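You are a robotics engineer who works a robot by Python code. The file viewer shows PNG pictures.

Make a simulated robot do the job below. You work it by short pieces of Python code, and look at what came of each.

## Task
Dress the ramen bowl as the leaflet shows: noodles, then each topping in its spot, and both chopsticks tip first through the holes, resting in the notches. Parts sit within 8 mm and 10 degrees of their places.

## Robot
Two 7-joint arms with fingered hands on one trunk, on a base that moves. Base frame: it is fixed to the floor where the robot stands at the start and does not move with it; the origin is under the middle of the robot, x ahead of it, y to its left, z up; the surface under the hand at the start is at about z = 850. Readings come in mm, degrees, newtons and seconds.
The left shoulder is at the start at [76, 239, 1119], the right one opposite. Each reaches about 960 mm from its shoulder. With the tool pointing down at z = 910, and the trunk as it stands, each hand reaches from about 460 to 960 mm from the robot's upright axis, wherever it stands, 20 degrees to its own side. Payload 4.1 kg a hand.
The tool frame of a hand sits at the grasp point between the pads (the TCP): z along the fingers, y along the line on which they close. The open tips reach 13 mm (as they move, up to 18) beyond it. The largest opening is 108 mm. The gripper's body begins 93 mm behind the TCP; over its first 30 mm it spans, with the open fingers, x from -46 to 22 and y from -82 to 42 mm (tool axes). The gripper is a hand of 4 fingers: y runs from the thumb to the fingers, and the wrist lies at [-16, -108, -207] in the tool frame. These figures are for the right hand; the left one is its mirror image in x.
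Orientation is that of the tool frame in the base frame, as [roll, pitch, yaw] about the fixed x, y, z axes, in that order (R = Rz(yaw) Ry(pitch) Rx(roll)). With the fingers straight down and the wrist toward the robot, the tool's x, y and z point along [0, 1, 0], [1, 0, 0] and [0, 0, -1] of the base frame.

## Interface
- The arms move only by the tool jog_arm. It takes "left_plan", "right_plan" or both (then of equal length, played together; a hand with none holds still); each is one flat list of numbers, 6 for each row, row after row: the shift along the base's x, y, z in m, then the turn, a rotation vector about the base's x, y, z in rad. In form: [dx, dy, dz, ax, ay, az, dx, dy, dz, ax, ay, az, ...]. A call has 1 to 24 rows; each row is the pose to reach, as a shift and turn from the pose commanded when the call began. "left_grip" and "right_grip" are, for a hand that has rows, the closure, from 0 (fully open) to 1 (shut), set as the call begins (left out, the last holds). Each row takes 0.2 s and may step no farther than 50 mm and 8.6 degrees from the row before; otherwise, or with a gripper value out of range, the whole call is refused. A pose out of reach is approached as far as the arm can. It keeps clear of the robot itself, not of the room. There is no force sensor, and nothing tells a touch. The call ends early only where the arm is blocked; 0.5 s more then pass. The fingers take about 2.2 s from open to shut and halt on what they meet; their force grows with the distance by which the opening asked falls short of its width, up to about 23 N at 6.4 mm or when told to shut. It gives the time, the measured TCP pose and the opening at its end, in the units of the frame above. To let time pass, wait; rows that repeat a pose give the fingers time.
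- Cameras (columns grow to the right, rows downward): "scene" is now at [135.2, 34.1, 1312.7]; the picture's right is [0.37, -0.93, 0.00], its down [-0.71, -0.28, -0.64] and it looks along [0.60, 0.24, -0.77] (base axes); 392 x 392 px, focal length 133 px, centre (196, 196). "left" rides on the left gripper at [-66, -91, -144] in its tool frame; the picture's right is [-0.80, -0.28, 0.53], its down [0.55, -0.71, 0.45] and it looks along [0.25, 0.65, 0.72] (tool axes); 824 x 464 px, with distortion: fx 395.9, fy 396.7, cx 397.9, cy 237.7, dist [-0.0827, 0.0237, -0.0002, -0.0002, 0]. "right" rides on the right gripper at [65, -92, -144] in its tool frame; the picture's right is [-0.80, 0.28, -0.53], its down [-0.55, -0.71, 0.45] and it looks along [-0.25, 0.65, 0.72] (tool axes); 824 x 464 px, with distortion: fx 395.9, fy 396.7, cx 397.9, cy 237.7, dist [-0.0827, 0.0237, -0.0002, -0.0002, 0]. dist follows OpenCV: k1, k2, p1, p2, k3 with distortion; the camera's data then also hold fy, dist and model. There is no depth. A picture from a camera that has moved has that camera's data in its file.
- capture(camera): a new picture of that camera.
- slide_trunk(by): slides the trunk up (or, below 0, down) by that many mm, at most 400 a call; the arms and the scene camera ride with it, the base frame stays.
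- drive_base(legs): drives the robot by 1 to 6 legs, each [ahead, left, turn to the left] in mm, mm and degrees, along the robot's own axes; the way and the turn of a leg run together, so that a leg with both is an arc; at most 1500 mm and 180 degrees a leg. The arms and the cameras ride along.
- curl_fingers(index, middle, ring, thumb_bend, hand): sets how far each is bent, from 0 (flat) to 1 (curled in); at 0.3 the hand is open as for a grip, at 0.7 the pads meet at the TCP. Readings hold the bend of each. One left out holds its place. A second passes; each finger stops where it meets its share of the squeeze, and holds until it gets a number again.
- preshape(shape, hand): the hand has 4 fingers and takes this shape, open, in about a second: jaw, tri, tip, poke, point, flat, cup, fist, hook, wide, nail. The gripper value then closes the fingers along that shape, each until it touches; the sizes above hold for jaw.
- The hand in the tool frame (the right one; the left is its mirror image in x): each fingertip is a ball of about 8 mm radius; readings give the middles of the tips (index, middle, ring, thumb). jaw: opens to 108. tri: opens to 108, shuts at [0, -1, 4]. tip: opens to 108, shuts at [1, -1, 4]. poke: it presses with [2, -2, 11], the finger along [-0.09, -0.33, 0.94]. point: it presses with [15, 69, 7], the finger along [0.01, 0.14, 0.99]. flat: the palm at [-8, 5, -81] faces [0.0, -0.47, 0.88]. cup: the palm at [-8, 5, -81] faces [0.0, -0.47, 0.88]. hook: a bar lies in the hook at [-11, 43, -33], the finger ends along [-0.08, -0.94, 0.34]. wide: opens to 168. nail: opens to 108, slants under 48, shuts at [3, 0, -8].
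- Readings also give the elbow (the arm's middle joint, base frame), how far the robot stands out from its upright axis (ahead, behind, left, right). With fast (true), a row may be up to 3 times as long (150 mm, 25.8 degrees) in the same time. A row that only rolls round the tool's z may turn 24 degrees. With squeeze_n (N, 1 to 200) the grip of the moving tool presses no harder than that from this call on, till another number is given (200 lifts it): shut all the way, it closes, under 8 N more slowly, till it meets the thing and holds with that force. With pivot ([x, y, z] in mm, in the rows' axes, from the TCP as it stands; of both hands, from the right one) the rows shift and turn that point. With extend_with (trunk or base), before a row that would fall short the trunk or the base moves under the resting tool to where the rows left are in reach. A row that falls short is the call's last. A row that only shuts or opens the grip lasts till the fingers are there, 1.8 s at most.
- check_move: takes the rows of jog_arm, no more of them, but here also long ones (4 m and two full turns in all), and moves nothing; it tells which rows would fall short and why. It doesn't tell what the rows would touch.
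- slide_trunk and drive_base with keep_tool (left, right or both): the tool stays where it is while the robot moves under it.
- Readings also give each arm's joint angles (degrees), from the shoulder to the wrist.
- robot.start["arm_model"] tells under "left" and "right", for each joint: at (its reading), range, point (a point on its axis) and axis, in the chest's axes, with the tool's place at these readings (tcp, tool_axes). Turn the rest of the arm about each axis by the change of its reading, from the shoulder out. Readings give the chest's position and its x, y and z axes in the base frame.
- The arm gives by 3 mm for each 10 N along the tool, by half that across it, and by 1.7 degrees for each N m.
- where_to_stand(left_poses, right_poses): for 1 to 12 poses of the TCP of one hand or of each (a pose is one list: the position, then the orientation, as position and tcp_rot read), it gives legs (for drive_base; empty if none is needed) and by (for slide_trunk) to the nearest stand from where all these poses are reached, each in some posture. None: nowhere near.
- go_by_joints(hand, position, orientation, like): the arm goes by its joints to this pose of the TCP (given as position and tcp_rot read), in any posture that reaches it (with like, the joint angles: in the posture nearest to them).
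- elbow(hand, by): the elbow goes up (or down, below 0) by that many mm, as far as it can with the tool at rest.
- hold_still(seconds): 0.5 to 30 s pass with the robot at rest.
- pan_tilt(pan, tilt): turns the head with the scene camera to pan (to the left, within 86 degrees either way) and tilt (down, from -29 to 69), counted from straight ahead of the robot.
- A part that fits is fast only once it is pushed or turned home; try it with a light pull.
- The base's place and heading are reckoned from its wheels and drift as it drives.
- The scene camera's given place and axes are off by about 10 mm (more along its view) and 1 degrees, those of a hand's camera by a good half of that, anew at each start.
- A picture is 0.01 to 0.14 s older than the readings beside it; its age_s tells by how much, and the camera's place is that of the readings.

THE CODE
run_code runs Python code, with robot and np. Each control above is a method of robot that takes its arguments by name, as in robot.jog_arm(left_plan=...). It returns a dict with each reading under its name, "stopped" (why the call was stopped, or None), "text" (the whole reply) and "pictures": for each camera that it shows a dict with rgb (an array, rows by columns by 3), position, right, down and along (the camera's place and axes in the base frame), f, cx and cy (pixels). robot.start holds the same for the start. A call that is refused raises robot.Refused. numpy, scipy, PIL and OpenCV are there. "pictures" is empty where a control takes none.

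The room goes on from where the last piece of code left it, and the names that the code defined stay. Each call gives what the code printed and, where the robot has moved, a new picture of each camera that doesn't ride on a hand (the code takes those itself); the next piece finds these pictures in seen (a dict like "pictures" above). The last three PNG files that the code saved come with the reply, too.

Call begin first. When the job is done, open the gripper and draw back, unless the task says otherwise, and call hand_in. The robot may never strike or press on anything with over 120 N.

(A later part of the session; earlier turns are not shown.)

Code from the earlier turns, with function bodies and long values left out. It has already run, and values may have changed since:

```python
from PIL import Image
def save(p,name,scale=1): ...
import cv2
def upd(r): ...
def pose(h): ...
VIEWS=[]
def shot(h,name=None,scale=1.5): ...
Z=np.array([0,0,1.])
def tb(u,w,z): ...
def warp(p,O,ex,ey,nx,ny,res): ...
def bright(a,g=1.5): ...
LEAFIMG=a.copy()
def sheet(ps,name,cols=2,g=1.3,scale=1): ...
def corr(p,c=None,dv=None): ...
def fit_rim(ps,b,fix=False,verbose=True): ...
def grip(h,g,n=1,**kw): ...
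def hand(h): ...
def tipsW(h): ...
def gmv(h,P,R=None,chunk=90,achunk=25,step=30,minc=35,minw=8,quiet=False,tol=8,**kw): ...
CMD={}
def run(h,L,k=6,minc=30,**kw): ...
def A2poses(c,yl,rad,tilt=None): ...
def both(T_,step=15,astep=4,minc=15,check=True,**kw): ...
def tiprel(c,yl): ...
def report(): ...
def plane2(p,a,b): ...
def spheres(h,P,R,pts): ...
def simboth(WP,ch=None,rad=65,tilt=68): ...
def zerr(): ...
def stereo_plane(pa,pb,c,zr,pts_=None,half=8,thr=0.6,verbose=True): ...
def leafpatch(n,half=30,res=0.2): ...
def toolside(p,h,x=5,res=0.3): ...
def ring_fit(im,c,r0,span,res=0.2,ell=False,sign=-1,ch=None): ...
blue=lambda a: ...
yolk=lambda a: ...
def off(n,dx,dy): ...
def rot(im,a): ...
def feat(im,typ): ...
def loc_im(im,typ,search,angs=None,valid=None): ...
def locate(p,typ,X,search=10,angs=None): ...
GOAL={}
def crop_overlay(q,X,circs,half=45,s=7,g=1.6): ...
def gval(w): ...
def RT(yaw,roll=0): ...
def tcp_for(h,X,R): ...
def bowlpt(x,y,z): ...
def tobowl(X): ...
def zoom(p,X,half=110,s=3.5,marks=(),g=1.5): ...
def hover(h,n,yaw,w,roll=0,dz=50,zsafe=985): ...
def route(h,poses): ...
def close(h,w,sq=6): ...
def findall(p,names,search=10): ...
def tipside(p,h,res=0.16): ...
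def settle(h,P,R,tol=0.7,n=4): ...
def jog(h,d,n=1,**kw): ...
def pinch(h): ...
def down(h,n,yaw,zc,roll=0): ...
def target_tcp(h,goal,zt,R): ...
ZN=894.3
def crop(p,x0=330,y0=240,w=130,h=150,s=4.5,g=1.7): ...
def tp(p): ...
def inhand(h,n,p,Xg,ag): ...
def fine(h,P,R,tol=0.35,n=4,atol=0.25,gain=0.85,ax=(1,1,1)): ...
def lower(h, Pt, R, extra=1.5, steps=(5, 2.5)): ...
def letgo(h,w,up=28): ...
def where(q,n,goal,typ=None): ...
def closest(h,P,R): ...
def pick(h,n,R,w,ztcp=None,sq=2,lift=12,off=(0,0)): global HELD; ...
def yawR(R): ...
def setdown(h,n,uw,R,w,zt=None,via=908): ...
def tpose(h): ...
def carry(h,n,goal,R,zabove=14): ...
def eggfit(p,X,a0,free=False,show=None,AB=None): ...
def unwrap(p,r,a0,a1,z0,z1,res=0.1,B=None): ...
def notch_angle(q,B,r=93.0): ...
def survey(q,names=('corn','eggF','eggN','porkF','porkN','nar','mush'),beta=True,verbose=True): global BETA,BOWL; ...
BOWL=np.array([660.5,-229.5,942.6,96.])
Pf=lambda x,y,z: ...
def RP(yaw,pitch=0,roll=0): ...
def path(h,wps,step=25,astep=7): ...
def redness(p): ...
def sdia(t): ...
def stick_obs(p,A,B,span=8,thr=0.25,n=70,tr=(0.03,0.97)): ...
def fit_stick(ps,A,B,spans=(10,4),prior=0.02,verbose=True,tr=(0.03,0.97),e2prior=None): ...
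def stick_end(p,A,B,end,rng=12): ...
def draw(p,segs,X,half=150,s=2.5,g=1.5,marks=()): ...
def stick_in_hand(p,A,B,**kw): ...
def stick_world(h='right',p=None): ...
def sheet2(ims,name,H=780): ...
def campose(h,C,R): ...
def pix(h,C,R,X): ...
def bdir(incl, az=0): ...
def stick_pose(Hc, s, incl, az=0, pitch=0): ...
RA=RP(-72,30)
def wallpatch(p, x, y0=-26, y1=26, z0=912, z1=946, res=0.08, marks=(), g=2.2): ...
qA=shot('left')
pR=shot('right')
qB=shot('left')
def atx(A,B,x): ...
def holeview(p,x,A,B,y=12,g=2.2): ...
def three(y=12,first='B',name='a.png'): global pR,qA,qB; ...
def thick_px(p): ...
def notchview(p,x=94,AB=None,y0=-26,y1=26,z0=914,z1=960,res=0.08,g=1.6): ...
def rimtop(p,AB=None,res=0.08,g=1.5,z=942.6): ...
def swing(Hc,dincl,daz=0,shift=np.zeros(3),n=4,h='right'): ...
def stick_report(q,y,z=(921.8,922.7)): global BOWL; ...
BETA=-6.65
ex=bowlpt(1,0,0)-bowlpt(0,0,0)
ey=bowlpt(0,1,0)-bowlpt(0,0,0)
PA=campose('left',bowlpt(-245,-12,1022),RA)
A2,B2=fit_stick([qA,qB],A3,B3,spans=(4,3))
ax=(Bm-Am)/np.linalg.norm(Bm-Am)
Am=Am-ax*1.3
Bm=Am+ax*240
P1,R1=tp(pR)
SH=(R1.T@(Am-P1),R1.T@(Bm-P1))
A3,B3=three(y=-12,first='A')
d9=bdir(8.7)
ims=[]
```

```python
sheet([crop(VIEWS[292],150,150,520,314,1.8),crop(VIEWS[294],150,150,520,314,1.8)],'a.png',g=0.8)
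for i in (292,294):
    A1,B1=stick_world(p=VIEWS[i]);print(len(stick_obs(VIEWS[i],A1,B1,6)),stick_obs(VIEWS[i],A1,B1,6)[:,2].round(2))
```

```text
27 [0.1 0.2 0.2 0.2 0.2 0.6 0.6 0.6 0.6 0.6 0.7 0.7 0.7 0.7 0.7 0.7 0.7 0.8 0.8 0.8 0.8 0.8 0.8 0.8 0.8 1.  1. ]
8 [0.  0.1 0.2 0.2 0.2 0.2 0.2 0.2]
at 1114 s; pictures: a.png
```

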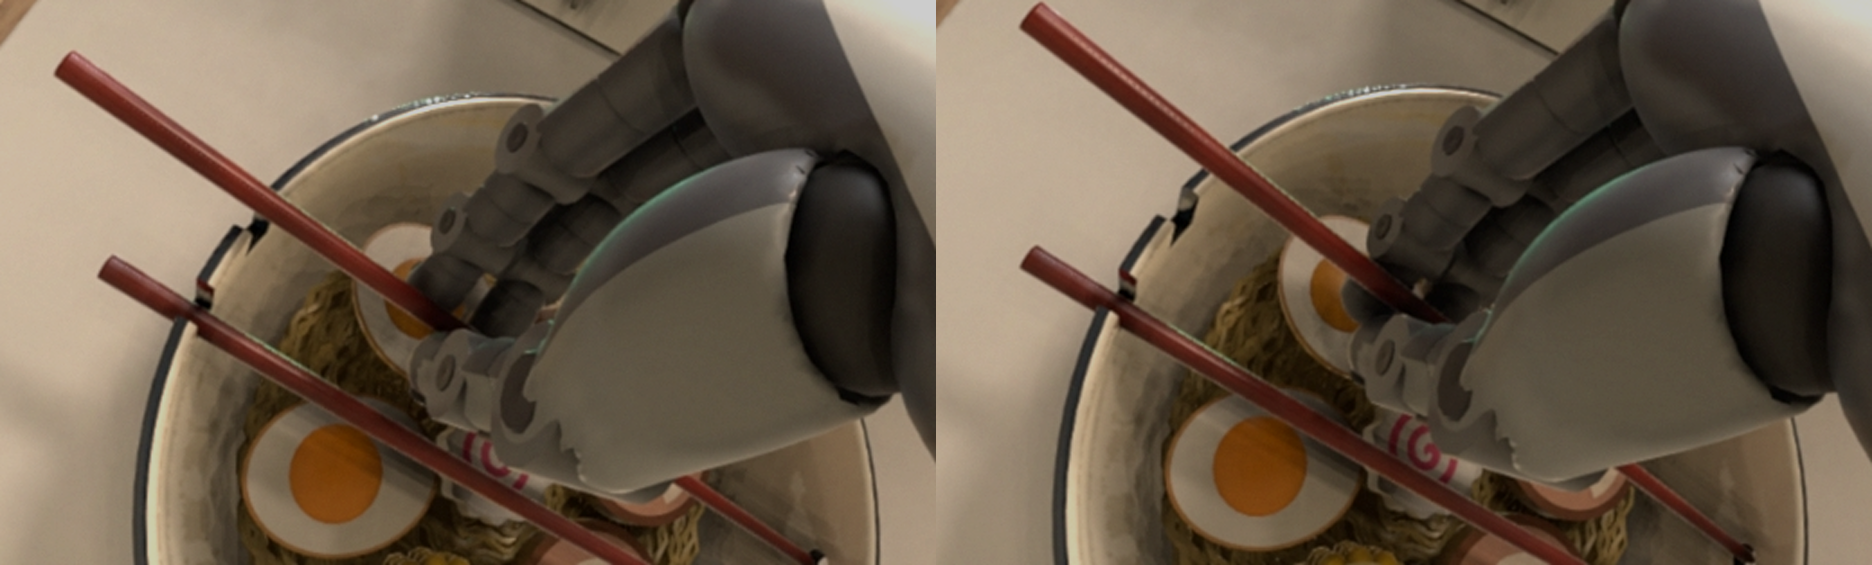

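```python
hand('right');upd(robot.hold_still(seconds=1.0));hand('right')
q=shot('left');p=shot('right')
P1,R1=tp(p);A1=P1+R1@np.array([-136,-4.5,0.]);B1=P1+R1@np.array([103,8,-14.])
A2,B2=fit_stick([q,p],A1,B1,spans=(9,4,3));print(atx(A2,B2,-96.5),atx(A2,B2,96.5),R1.T@(A2-P1),R1.T@(B2-P1))
print([np.r_[tobowl(t),t[2]].round(1) for t in tipsW('right')[[0,1,3]]])
sheet2([draw(q,[(A2,B2)],bowlpt(0,-12,945),110,3.4),draw(p,[(A2,B2)],P1,200,2)],'a.png')
sheet2([crop(VIEWS[291],560,0,160,160,5),crop(q,560,0,160,160,5)],'b.png')
```

```text
right tri w 1.1 bend [0.71, 0.71, 1.0, 0.72] [[9.0, 6.0, 3.8], [-9.0, 4.5, 3.2], [-27.0, -6.4, -66.3], [1.6, -5.8, 2.1]]
right tri w 0.1 bend [0.7, 0.71, 0.95, 0.7] [[9.9, 5.1, 5.1], [-9.0, 3.8, 4.3], [-27.5, -8.4, -59.1], [0.8, -7.6, 2.9]]
view 295 left
view 296 right
stick tip [ 659.2 -128.5  927.8] end [ 633.6 -361.5  978.9] [33, 28] mad 0.08
[-96.5 -12.9 928.6] [ 96.5 -11.7 970.7] [-136.2   -4.8   -3.3] [103.3  -1.3 -16.8]
[array([ 45.5, -16.2, 941.6]), array([ 26.6, -15.8, 939.6]), array([ 35.3,  -4.6, 944.9])]
at 1115 s; pictures: scene, a.png, b.png
```

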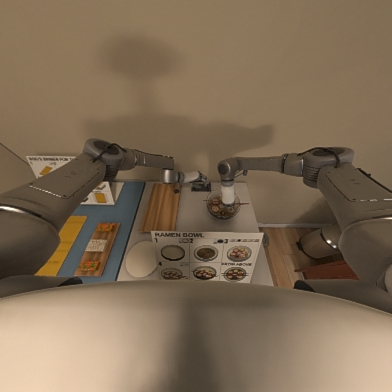

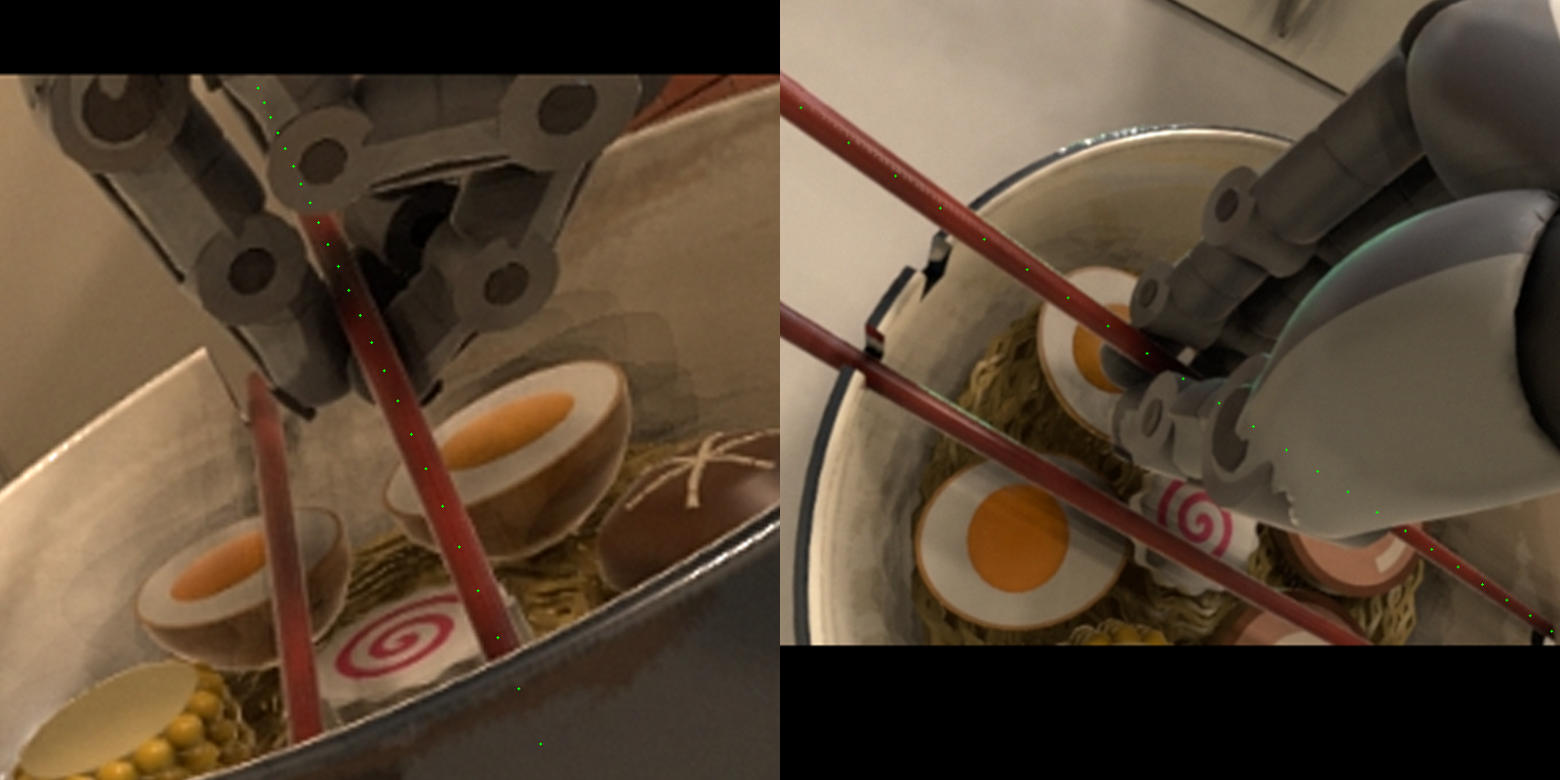

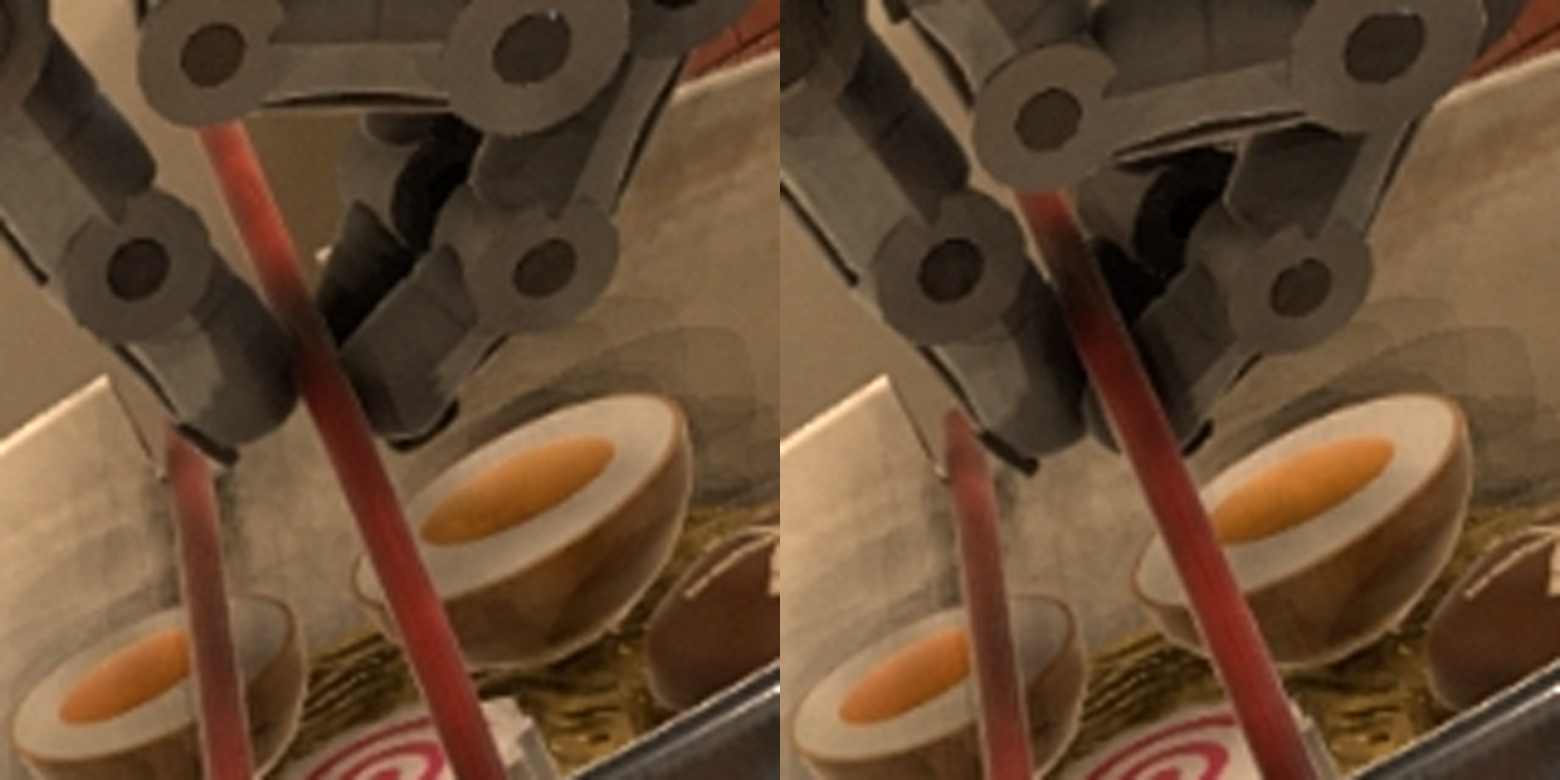

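```python
SH=(R1.T@(A2-P1),R1.T@(B2-P1));SH=(SH[0]+np.array([0,0,3.]),SH[1])
def look(name='a.png'):
    global q,p,A2,B2
    upd(robot.hold_still(seconds=0.5));q=shot('left');p=shot('right');A1,B1=stick_world(p=p)
    A2,B2=fit_stick([q,p],A1,B1,spans=(8,4,3));print(atx(A2,B2,-96.5),atx(A2,B2,96.5),'tip',tobowl(A2),stick_end(q,A2,B2,0),stick_end(p,A2,B2,1))
    print([np.r_[tobowl(t),t[2]].round(1) for t in tipsW('right')[[0,1,3]]])
    sheet2([wallpatch(q,-99,-32,18,900,948,0.08),notchview(q,AB=(A2,B2)),crop(p,150,130,420,334,1.8,1.4)],name,H=575)
jog('right',-bdir(11.5)*8-Z*2,6);look()
```

```text
view 297 left
view 298 right
stick tip [ 660.2 -120.9  922.7] end [ 636.5 -352.6  981.4] [36, 27] mad 0.06
[-96.5 -12.7 925.6] [ 96.5 -10.  974.2] tip [-107.8  -12.8] (np.float64(3.4), np.float64(0.28)) (np.float64(-1.1), np.float64(0.29))
[array([ 37.8, -13.7, 939.2]), array([ 19.2, -13.4, 937.1]), array([ 28.6,  -3.6, 941.3])]
at 1117 s; pictures: scene, a.png
```

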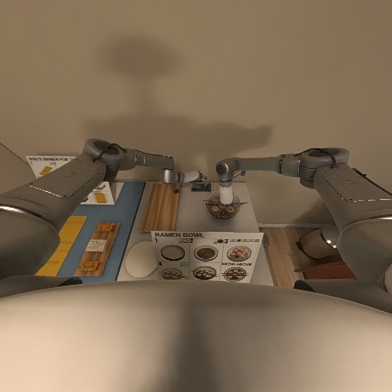

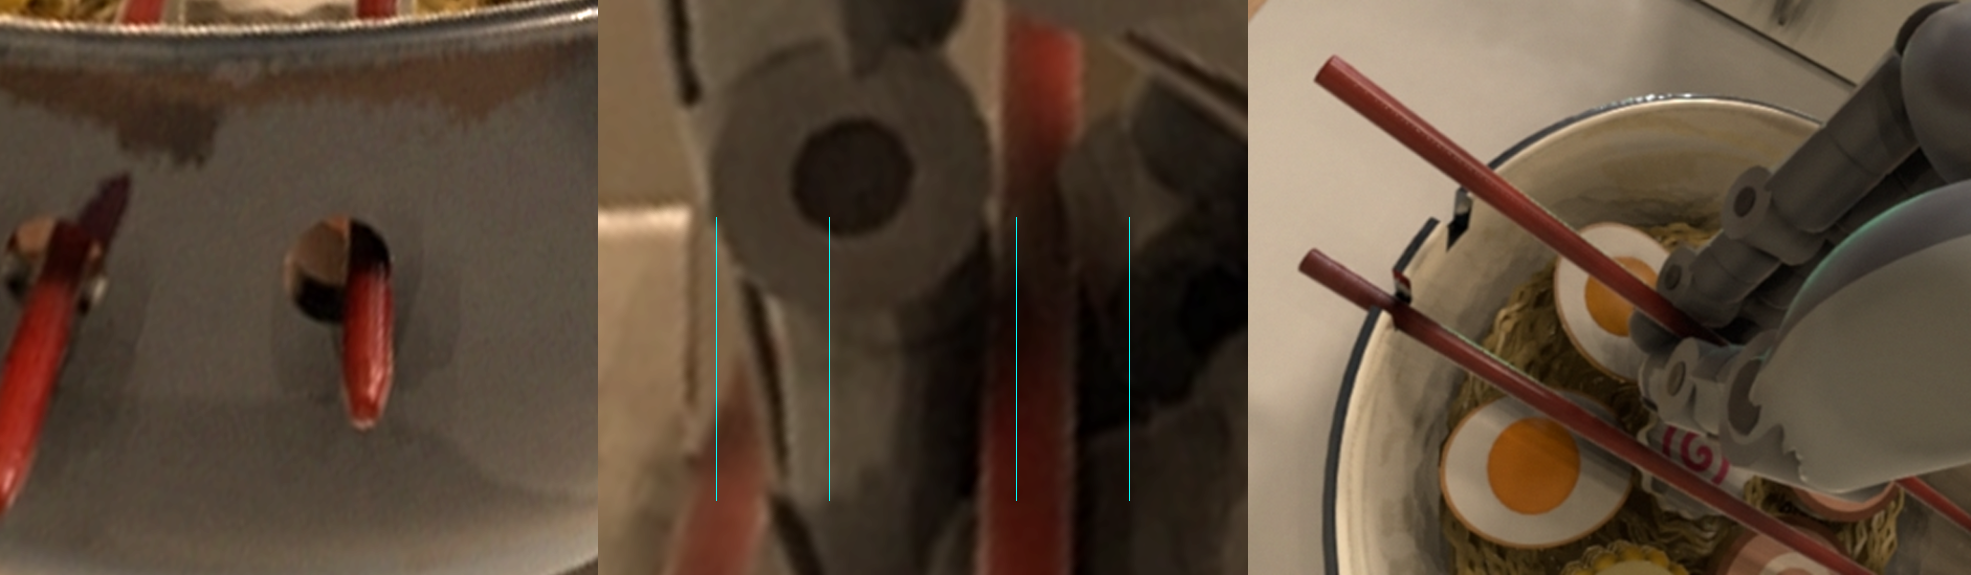

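```python
P1,R1=tp(p);SH=(R1.T@(A2-P1),R1.T@(B2-P1))
jog('right',-ex*8-Z*2,6)
swing(bowlpt(-96.5,-12,923),-4.0,0,ey*0,n=8)
look()
```

```text
view 299 left
view 300 right
stick tip [ 660.9 -113.1  925.6] end [ 636.9 -348.1  968.5] [34, 22] mad 0.07
[-96.5 -12.8 929. ] [ 96.5 -10.  964.2] tip [-115.7  -13.1] (np.float64(7.4), np.float64(0.29)) (np.float64(-1.8), np.float64(0.3))
[array([ 29.6, -13.8, 927.7]), array([ 10.9, -13.4, 926.9]), array([ 20.6,  -3.6, 930.4])]
at 1121 s; pictures: scene, a.png
```

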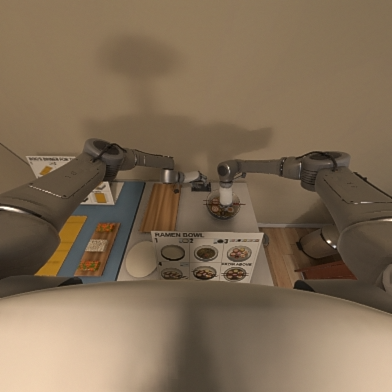

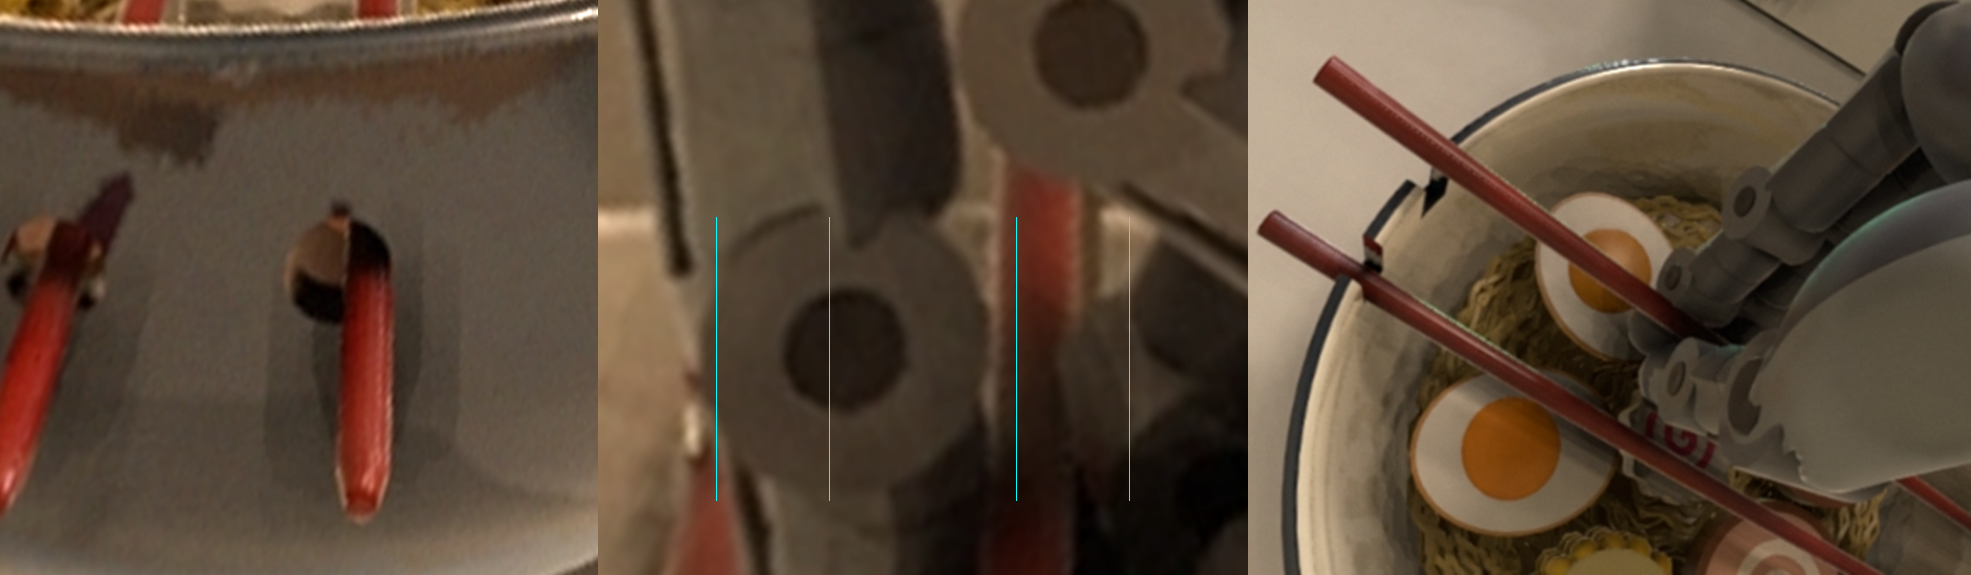

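```python
jog('right',-ey*1.8,2)
grip('right',gval(4.5),n=3);hand('right')
SH=(SH[0]+np.array([0,0,1.5]),SH[1]+np.array([0,2,14.]))
try: look()
except Exception as e:
    print(e);sheet2([wallpatch(q,-99,-32,18,900,948,0.08),notchview(q),crop(p,150,130,420,334,1.8,1.4)],'a.png',H=575)
hand('right')
```

```text
right tri w 3.6 bend [0.68, 0.7, 0.96, 0.68] [[9.6, 9.1, 3.5], [-9.0, 9.1, 3.7], [-27.5, -7.7, -62.2], [0.6, -10.6, 3.2]]
view 301 left
view 302 right
stick tip [ 661.3 -113.8  919.9] end [ 634.4 -349.9  948.7] [37, 28] mad 0.10
[-96.5 -12.5 922.2] [ 96.5 -12.1 945.5] tip [-115.   -12.6] (np.float64(3.0), np.float64(0.29)) (np.float64(-1.3), np.float64(0.28))
[array([ 29.4, -21.2, 926.9]), array([ 10.9, -21.7, 925. ]), array([ 19.4,  -2.3, 930.6])]
right tri w 3.6 bend [0.68, 0.7, 0.96, 0.68] [[9.6, 9.1, 3.5], [-9.0, 9.1, 3.7], [-27.5, -7.7, -62.2], [0.6, -10.6, 3.2]]
at 1124 s; pictures: scene, a.png
```

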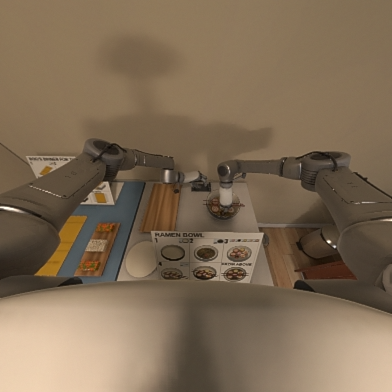

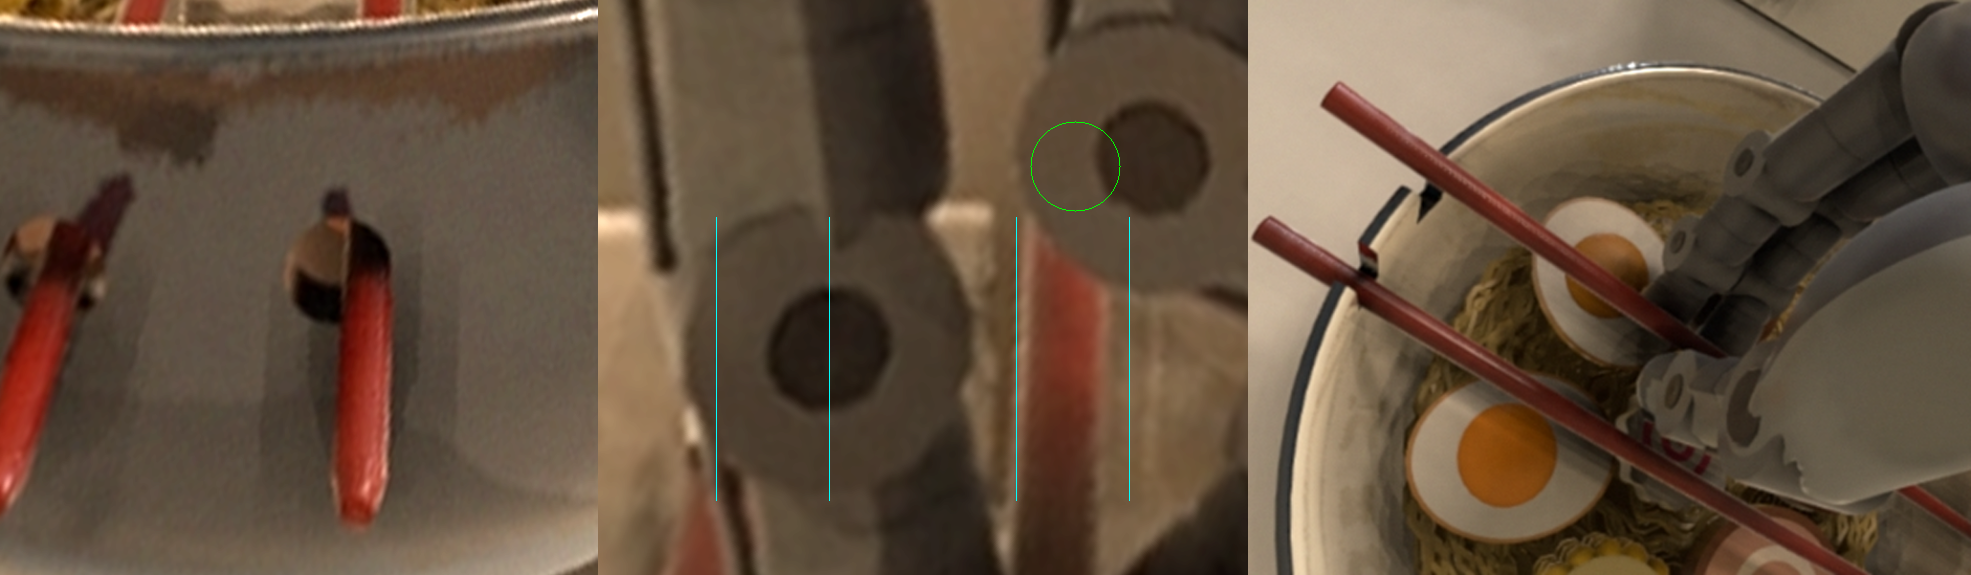

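```python
P1,R1=tp(p);SH=(R1.T@(A2-P1),R1.T@(B2-P1))
jog('right',ey*1.2-Z*1.0,2);look()
```

```text
view 303 left
view 304 right
stick tip [ 661.3 -112.1  924.1] end [ 634.8 -348.4  951.4] [31, 21] mad 0.08
[-96.5 -12.7 926.4] [ 96.5 -11.9 948.6] tip [-116.7  -12.8] (np.float64(6.0), np.float64(0.29)) (np.float64(-2.1), np.float64(0.29))
[array([ 31.2, -21.8, 927.9]), array([ 12.7, -22.3, 926. ]), array([ 21.3,  -2.9, 931.6])]
at 1126 s; pictures: scene, a.png
```

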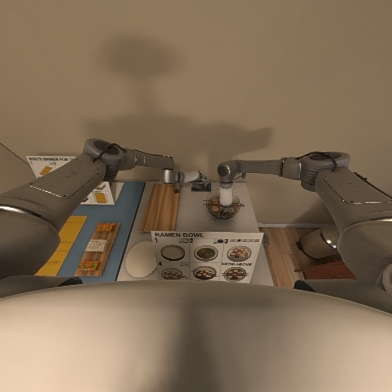

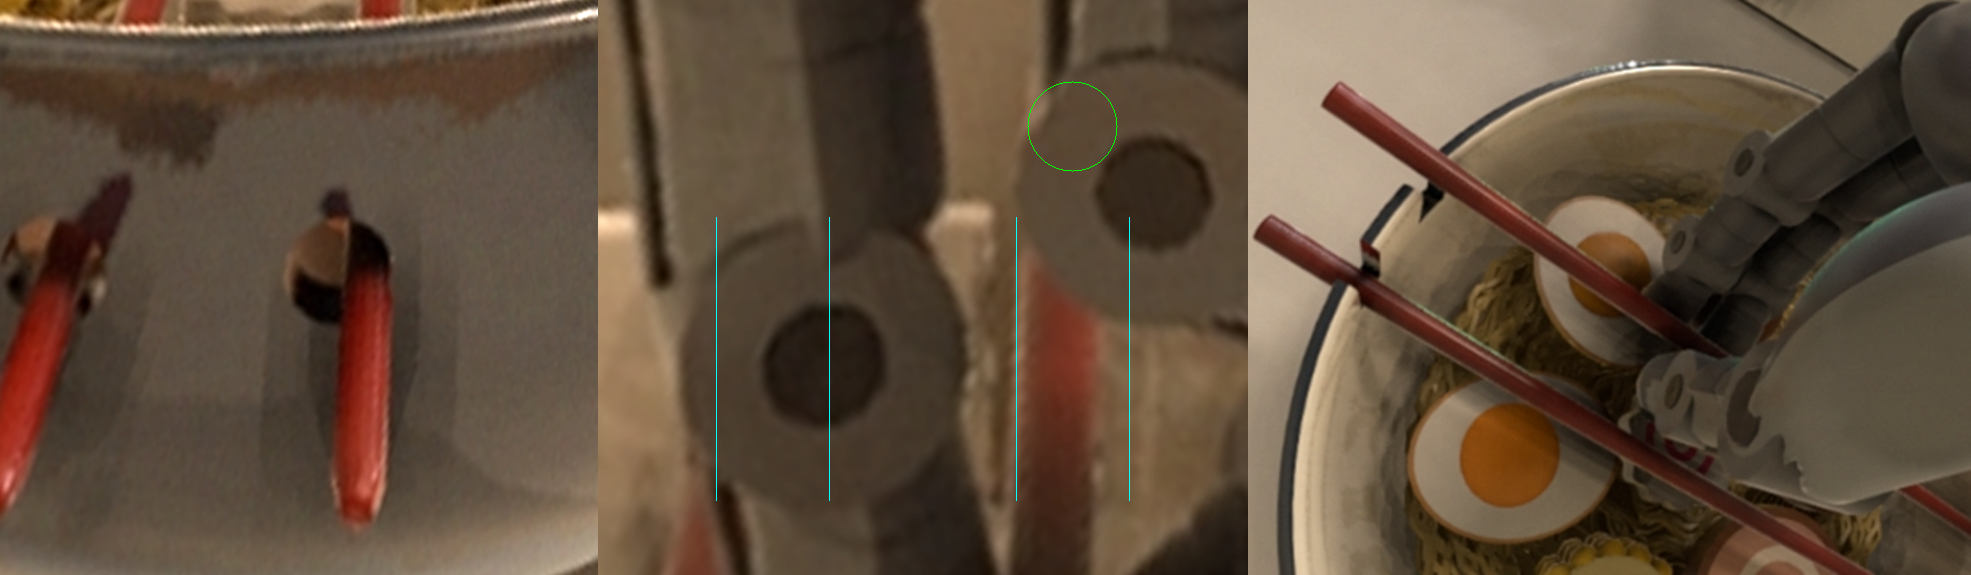

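```python
jog('right',ey*0.6,1)
grip('right',gval(10.5),n=3);upd(robot.hold_still(seconds=0.6));hand('right')
q=shot('left');p=shot('right')
print([np.r_[tobowl(t),t[2]].round(1) for t in tipsW('right')[[0,1,3]]])
sheet2([wallpatch(q,-99,-32,18,900,948,0.08),notchview(q),crop(p,150,130,420,334,1.8,1.4)],'a.png',H=575)
sheet2([crop(q,540,0,240,280,3)],'b.png')
```

```text
right tri w 9.0 bend [0.66, 0.67, 0.95, 0.67] [[9.4, 11.5, 3.8], [-8.2, 12.0, 4.3], [-26.9, -8.0, -59.9], [0.5, -13.1, 3.9]]
view 305 left
view 306 right
[array([ 30.9, -21.5, 926.6]), array([ 13.5, -22.4, 924.4]), array([ 20.8,   2.3, 931. ])]
at 1128 s; pictures: scene, a.png, b.png
```

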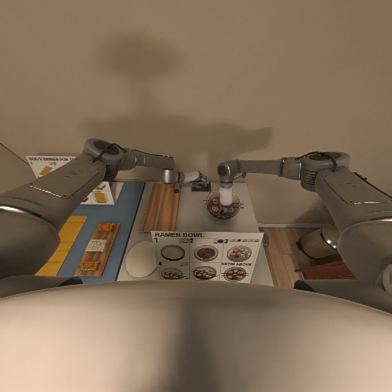

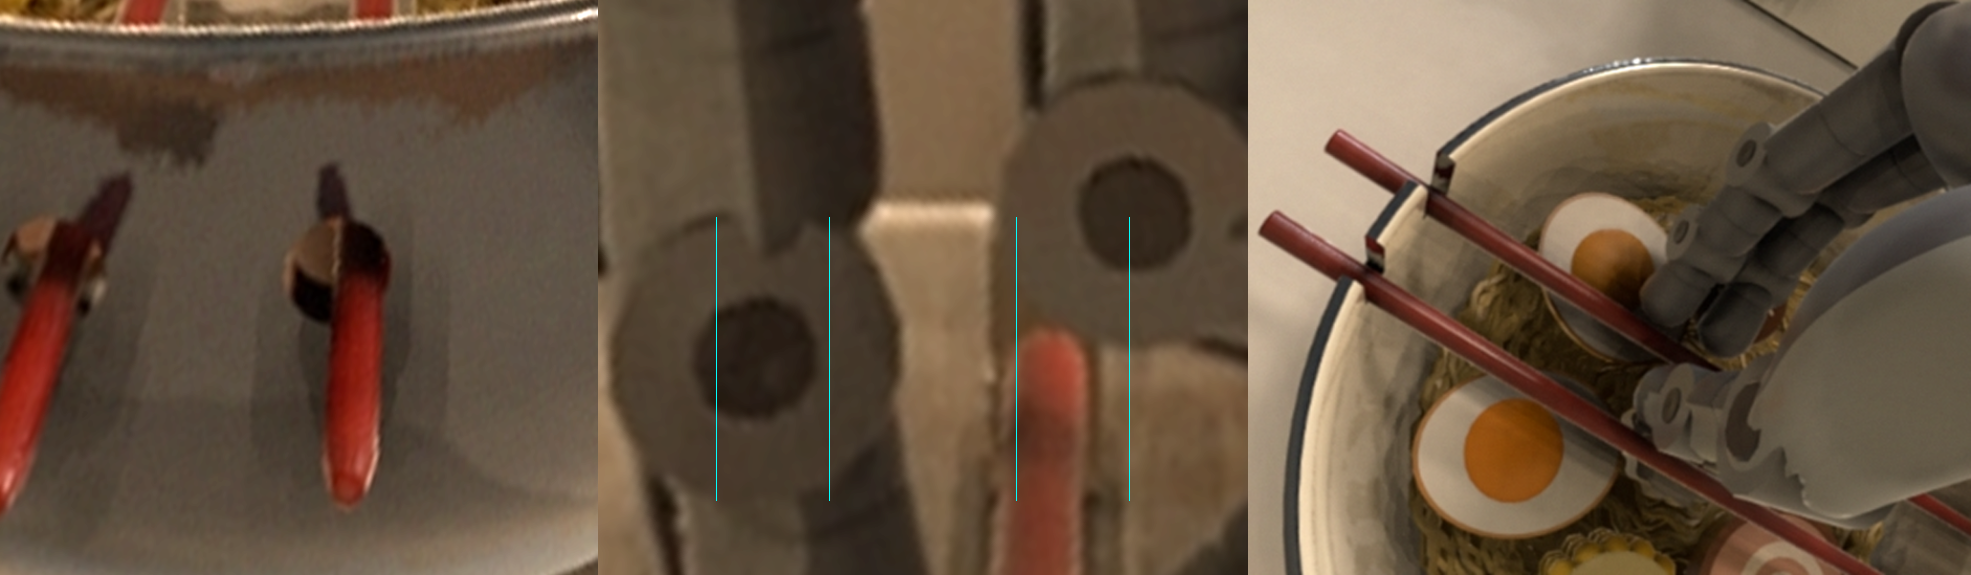

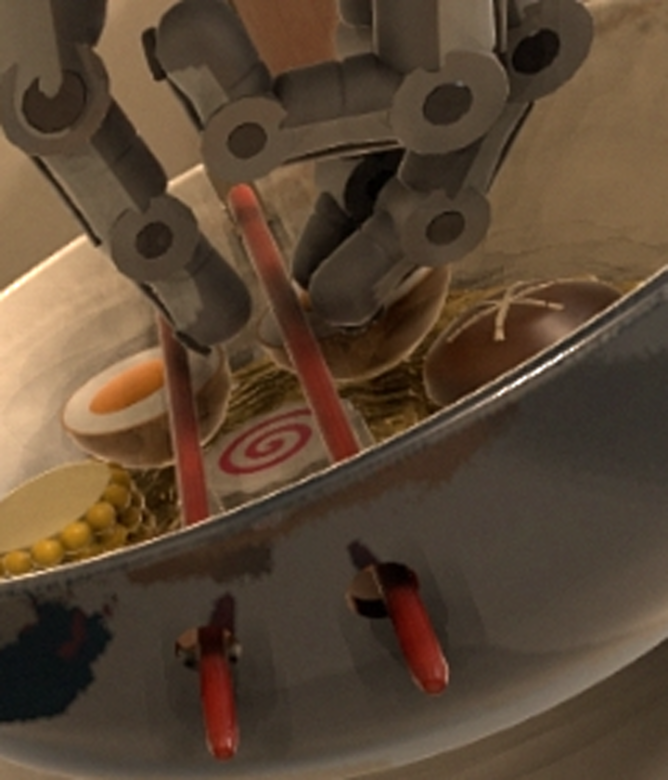

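```python
jog('right',Z*16-ey*1.2,5);jog('right',Z*24,4);CMD.clear()
P0,R0=pose('right');gmv('right',bowlpt(10,30,1010),RP(-187,0),step=15)
upd(robot.hold_still(seconds=0.5))
q=shot('left');p=shot('right')
for x in (q,p):
    for y in (12,-12):stick_report(x,y)
sheet([q,p],'a.png')
sheet2([wallpatch(q,-99,-30,30,900,948,0.08),notchview(q)],'b.png',H=600)
```

```text
right [ 687.4 -242.4 1010.2] yaw 173.2 err [-1.8  0.5  0.2] 0.6deg w 9.0 q [ 68  36 -87  54 -67  95  35] elb [ 545. -426. 1335.] clr (187, 58) chest 1426.3
view 307 left
view 308 right
307 bowl [ 662.6 -231.7] tip [-120.    11.4] (np.float64(1.9), np.float64(0.27)) end [120.   12.4] None
307 bowl [ 662.6 -231.7] tip [-120.   -14.3] (np.float64(0.8), np.float64(0.24)) end [120.  -11.8] None
308 bowl [ 660.7 -230.1] tip [-120.    12.9] None end [120.   12.7] (np.float64(0.3), np.float64(0.21))
308 bowl [ 660.7 -230.1] tip [-120.   -13.3] None end [120.  -11.2] (np.float64(1.3), np.float64(0.25))
at 1132 s; pictures: scene, a.png, b.png
```

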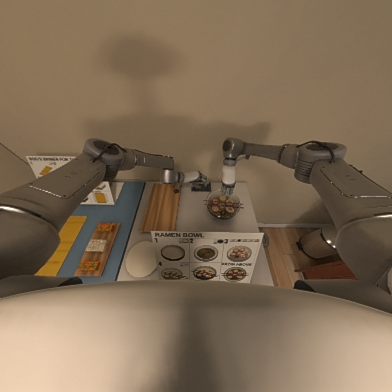

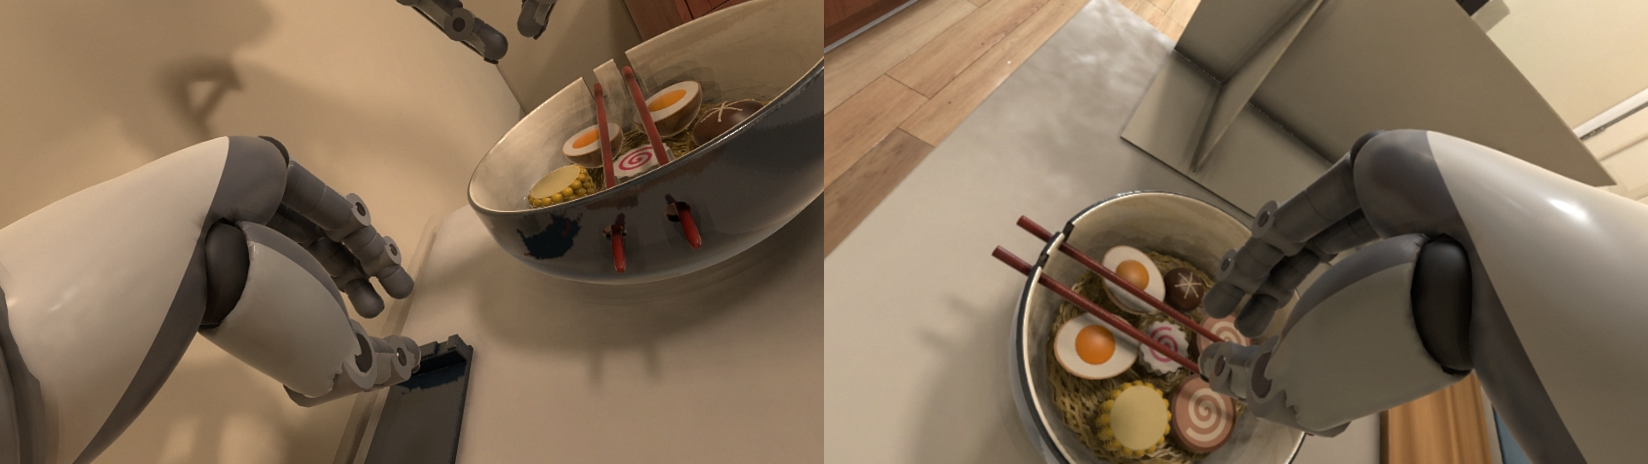

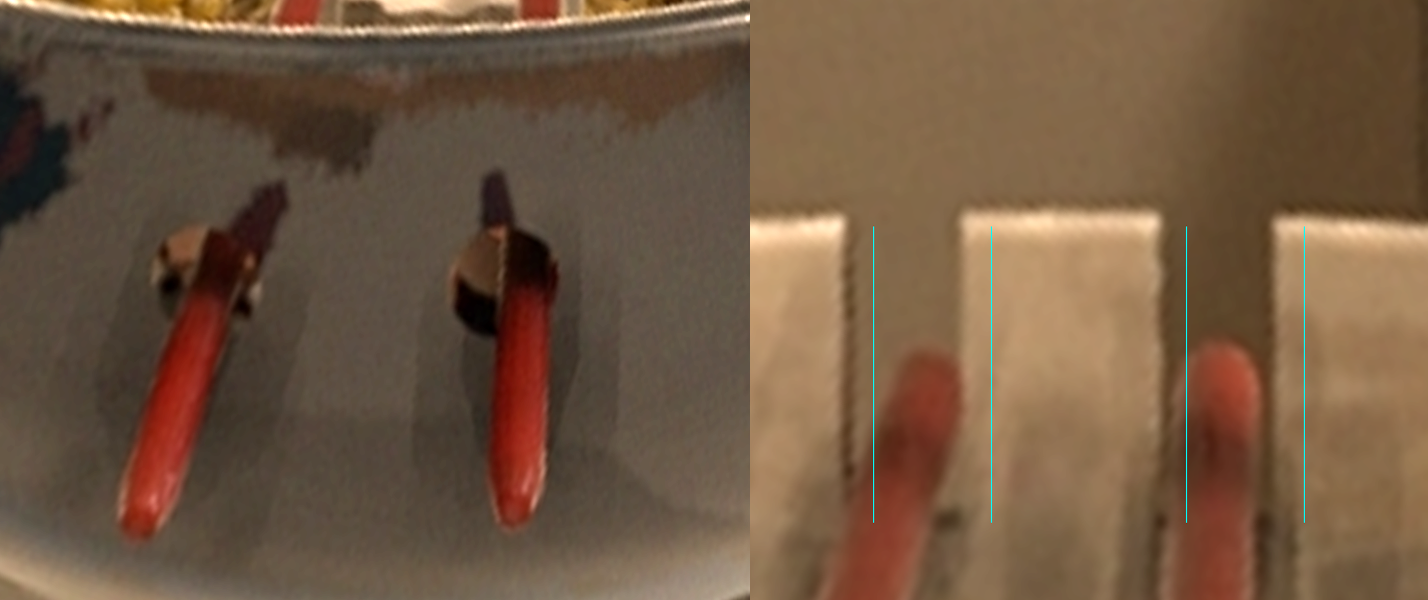

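```python
for (u,w,z,y) in ((670,-290,1080,-150),(670,-320,1120,-110),(660,-360,1160,-65),(630,-400,1220,-25),(600,-410,1280,0)):
    gmv('right',tb(u,w,z),RP(y,0),step=30,achunk=22,quiet=y<0)
grip('right',0.0,squeeze_n=200)
gmv('left',tb(750,-90,1010),RP(-50,10),achunk=15)
gmv('left',tb(690,-150,1020),RT(-25),achunk=15);upd(robot.hold_still(seconds=0.5));f1=shot('left')
gmv('left',tb(715,-135,1030),RT(0),achunk=15);upd(robot.hold_still(seconds=0.5));f2=shot('left')
for x in (f1,f2):
    survey(x,beta=False)
    for y in (12,-12):stick_report(x,y)
BOWL=fit_rim([corr(f2)],BOWL,fix=True)
im=bright(warp(corr(f2),bowlpt(-145,145,908),ex,-ey,800,800,290/800),1.5)
lf=cv2.resize(bright(np.clip(LEAFIMG,0,255).astype(np.uint8),1.3),(800,800))
sheet([im,lf],'a.png',g=1);save(f1,'b.png',1.5)
for n in ('eggF','eggN'):
    Xe,a,_=eggfit(f2,bowlpt(*GOAL[n][:2],ZN+19.1),GOAL[n][2]+BETA,AB=(24.5,19.1));print(tobowl(Xe),a-BETA)
```

```text
right [ 599.4 -408.7 1279.2] yaw -0.0 err [-0.6  1.3 -0.8] 0.4deg w 9.0 q [ 104  103 -102  128 -105   53 -127] elb [ 261. -654. 1572.] clr (281, 249) chest 1425.7
left [ 750.4  -88.5 1008.8] yaw -50.5 err [ 0.4  1.5 -1.2] 0.2deg w 18.6 q [  81   34 -103   82 -129   15 -132] elb [ 567.  274. 1407.] clr (160, 109) chest 1426.4
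left [ 689.2 -149.4 1019.1] yaw -25.1 err [-0.8  0.6 -0.9] 0.2deg w 18.6 q [  77   25  -88   90 -138   57 -107] elb [ 572.  216. 1365.] clr (120, 156) chest 1426.5
view 309 left
left [ 714.9 -135.  1030.9] yaw 0.1 err [-0.1 -0.   0.9] 0.1deg w 18.6 q [  76   21  -83   87 -140   75  -89] elb [ 574.  195. 1354.] clr (143, 134) chest 1427.8
view 310 left
view 309 bowl [ 660.6 -229.9] beta -6.7 | corn (0.1,1.8,5|0.81) eggF (-0.3,2.4,3|0.82) eggN (0.0,-2.7,9|0.86) porkF (-0.1,0.6,-5|0.61) porkN (-0.2,1.8,1|0.89) nar (1.2,0.4,-2|0.69) mush (0.9,2.2,2|0.93) 
309 bowl [ 660.6 -229.9] tip [-120.    11.8] (np.float64(-0.5), np.float64(0.25)) end [120.   12.4] (np.float64(2.2), np.float64(0.25))
309 bowl [ 660.6 -229.9] tip [-120.   -14.1] None end [120.  -11.7] (np.float64(3.3), np.float64(0.27))
view 310 bowl [ 661.2 -229.8] beta -6.7 | corn (0.4,2.2,-17|0.92) eggF (-0.3,2.4,4|0.80) eggN (-0.1,-2.1,18|0.68) porkF (-0.1,0.6,-7|0.53) porkN (0.3,2.5,2|0.46) nar (1.5,0.5,-7|0.59) mush (1.8,2.9,6|0.39) 
310 bowl [ 661.2 -229.8] tip [-120.    11.8] (np.float64(-0.7), np.float64(0.25)) end [120.   12.6] None
310 bowl [ 661.2 -229.8] tip [-120.   -14.1] None end [120.  -11.4] None
rim [661.22, -229.79, 942.6, 96.0] 35 mad 0.03
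  egg [ 681.6 -275.   913.4] ang 22.6 ab [24.5 19.1] n 109 mad 0.10 yolk along 2.6
[42.5 25.5] 29.221489356519307
  egg [ 631.5 -270.1  913.4] ang -32.4 ab [24.5 19.1] n 83 mad 0.20 yolk along 1.9
[ 43.5 -24.9] -25.770284450146
at 1155 s; pictures: scene, a.png, b.png
```

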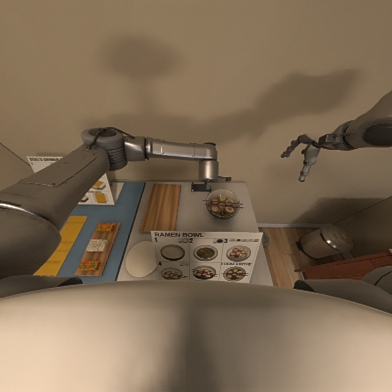

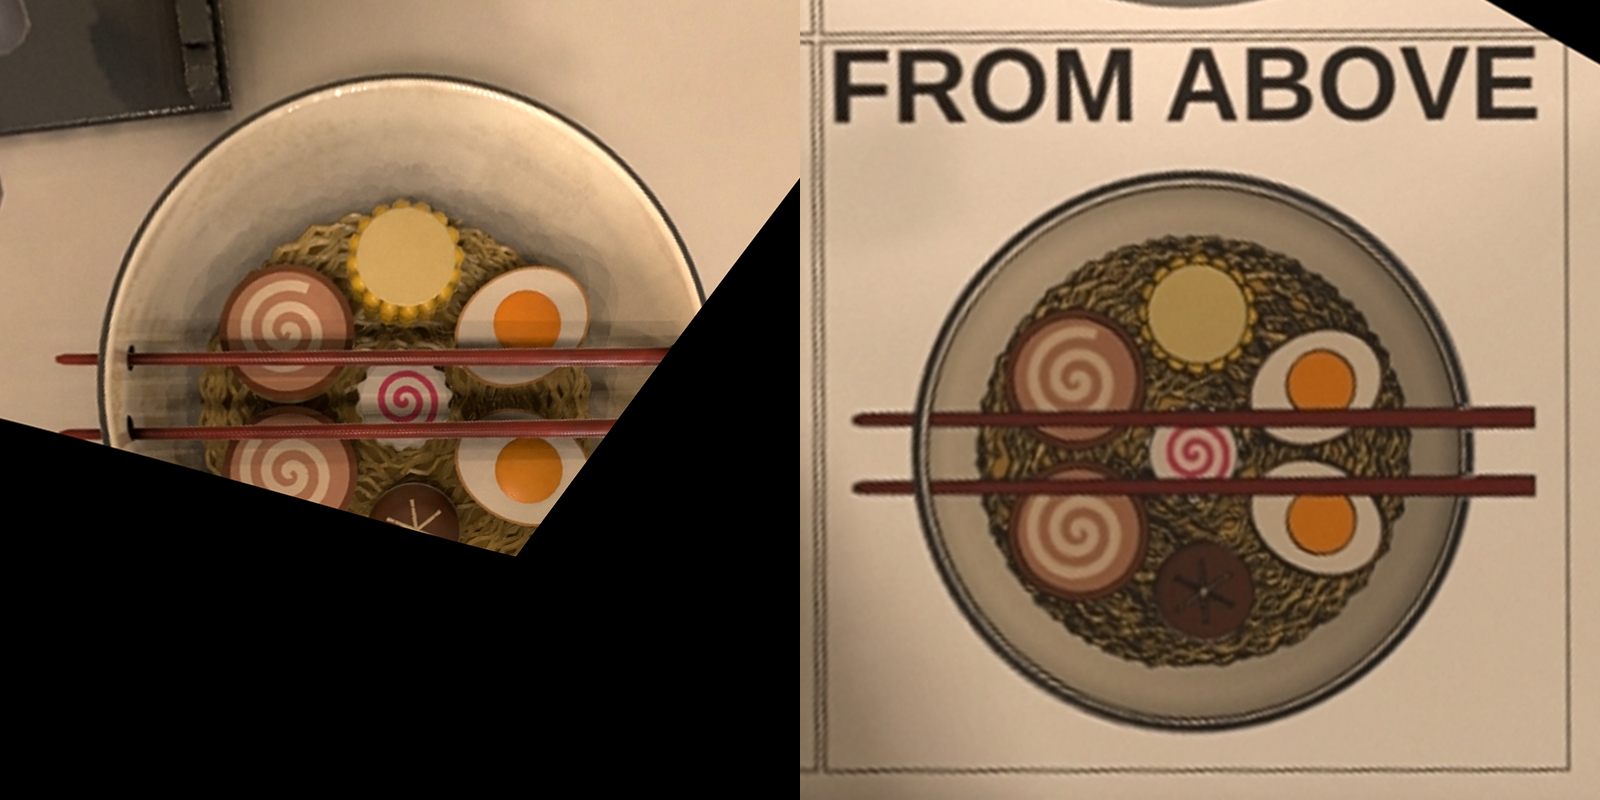

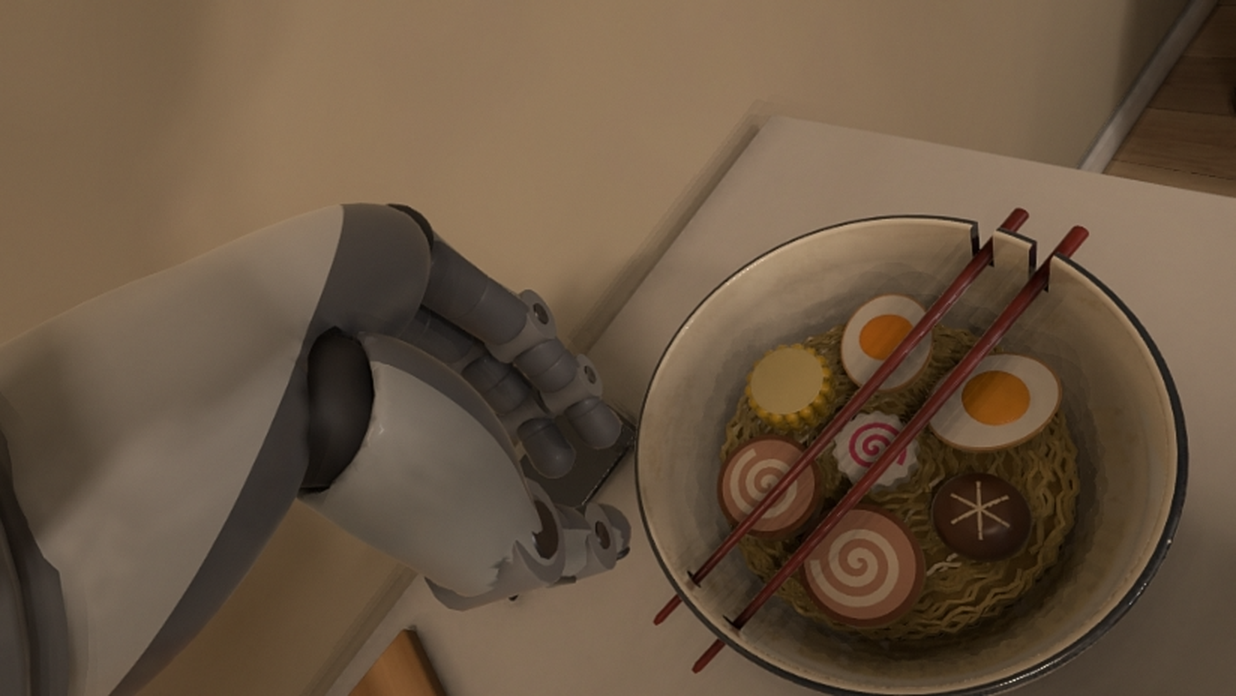

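```python
B1_=BOWL.copy();BOWL=fit_rim([corr(f1)],BOWL,fix=True)
im=bright(warp(corr(f1),bowlpt(-110,110,891),ex,-ey,880,880,0.25),1.6).copy();cv2.circle(im,(440,440),int(75/0.25),(0,255,0),1);Image.fromarray(im).save('a.png')
gmv('left',tb(700,-20,1100),RT(-10),achunk=15)
gmv('left',tb(670,120,1200),RT(-10))
gmv('left',tb(630,200,1280),RT(-10))
grip('left',0.0,n=2,squeeze_n=200);upd(robot.hold_still(seconds=3));hand('left');hand('right')
s=shot('scene');Image.fromarray(bright(s['rgb'][150:300,110:290],1.4)).resize((1080,900),Image.LANCZOS).save('b.png')
```

```text
rim [660.6, -229.93, 942.6, 96.0] 64 mad 0.21
left [ 699.   -20.4 1099. ] yaw -10.1 err [-1.  -0.4 -1. ] 0.2deg w 18.6 q [  79   43  -84  106 -134   67  -99] elb [ 550.  327. 1424.] clr (172, 149) chest 1428.0
left [ 670.2  119.3 1200.1] yaw -10.1 err [ 0.2 -0.7  0.1] 0.2deg w 18.6 q [  83   70  -81  120 -120   61 -111] elb [ 453.  457. 1505.] clr (229, 179) chest 1428.8
left [ 629.5  201.3 1280. ] yaw -10.0 err [-0.5  1.3  0. ] 0.2deg w 18.6 q [  86   89  -78  125 -105   58 -127] elb [ 347.  512. 1550.] clr (293, 217) chest 1428.9
left tri w 104.2 bend [0.31, 0.3, 0.95, 0.31] [[-9.6, 61.1, 4.6], [10.5, 62.0, 4.3], [27.5, -7.5, -60.1], [7.0, -60.3, 2.3]]
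right tri w 104.2 bend [0.31, 0.31, 0.95, 0.31] [[9.0, 58.0, 5.5], [-8.1, 61.0, 4.4], [-26.9, -8.0, -59.9], [-7.0, -61.4, 2.4]]
view 311 scene
at 1167 s; pictures: scene, a.png, b.png
```

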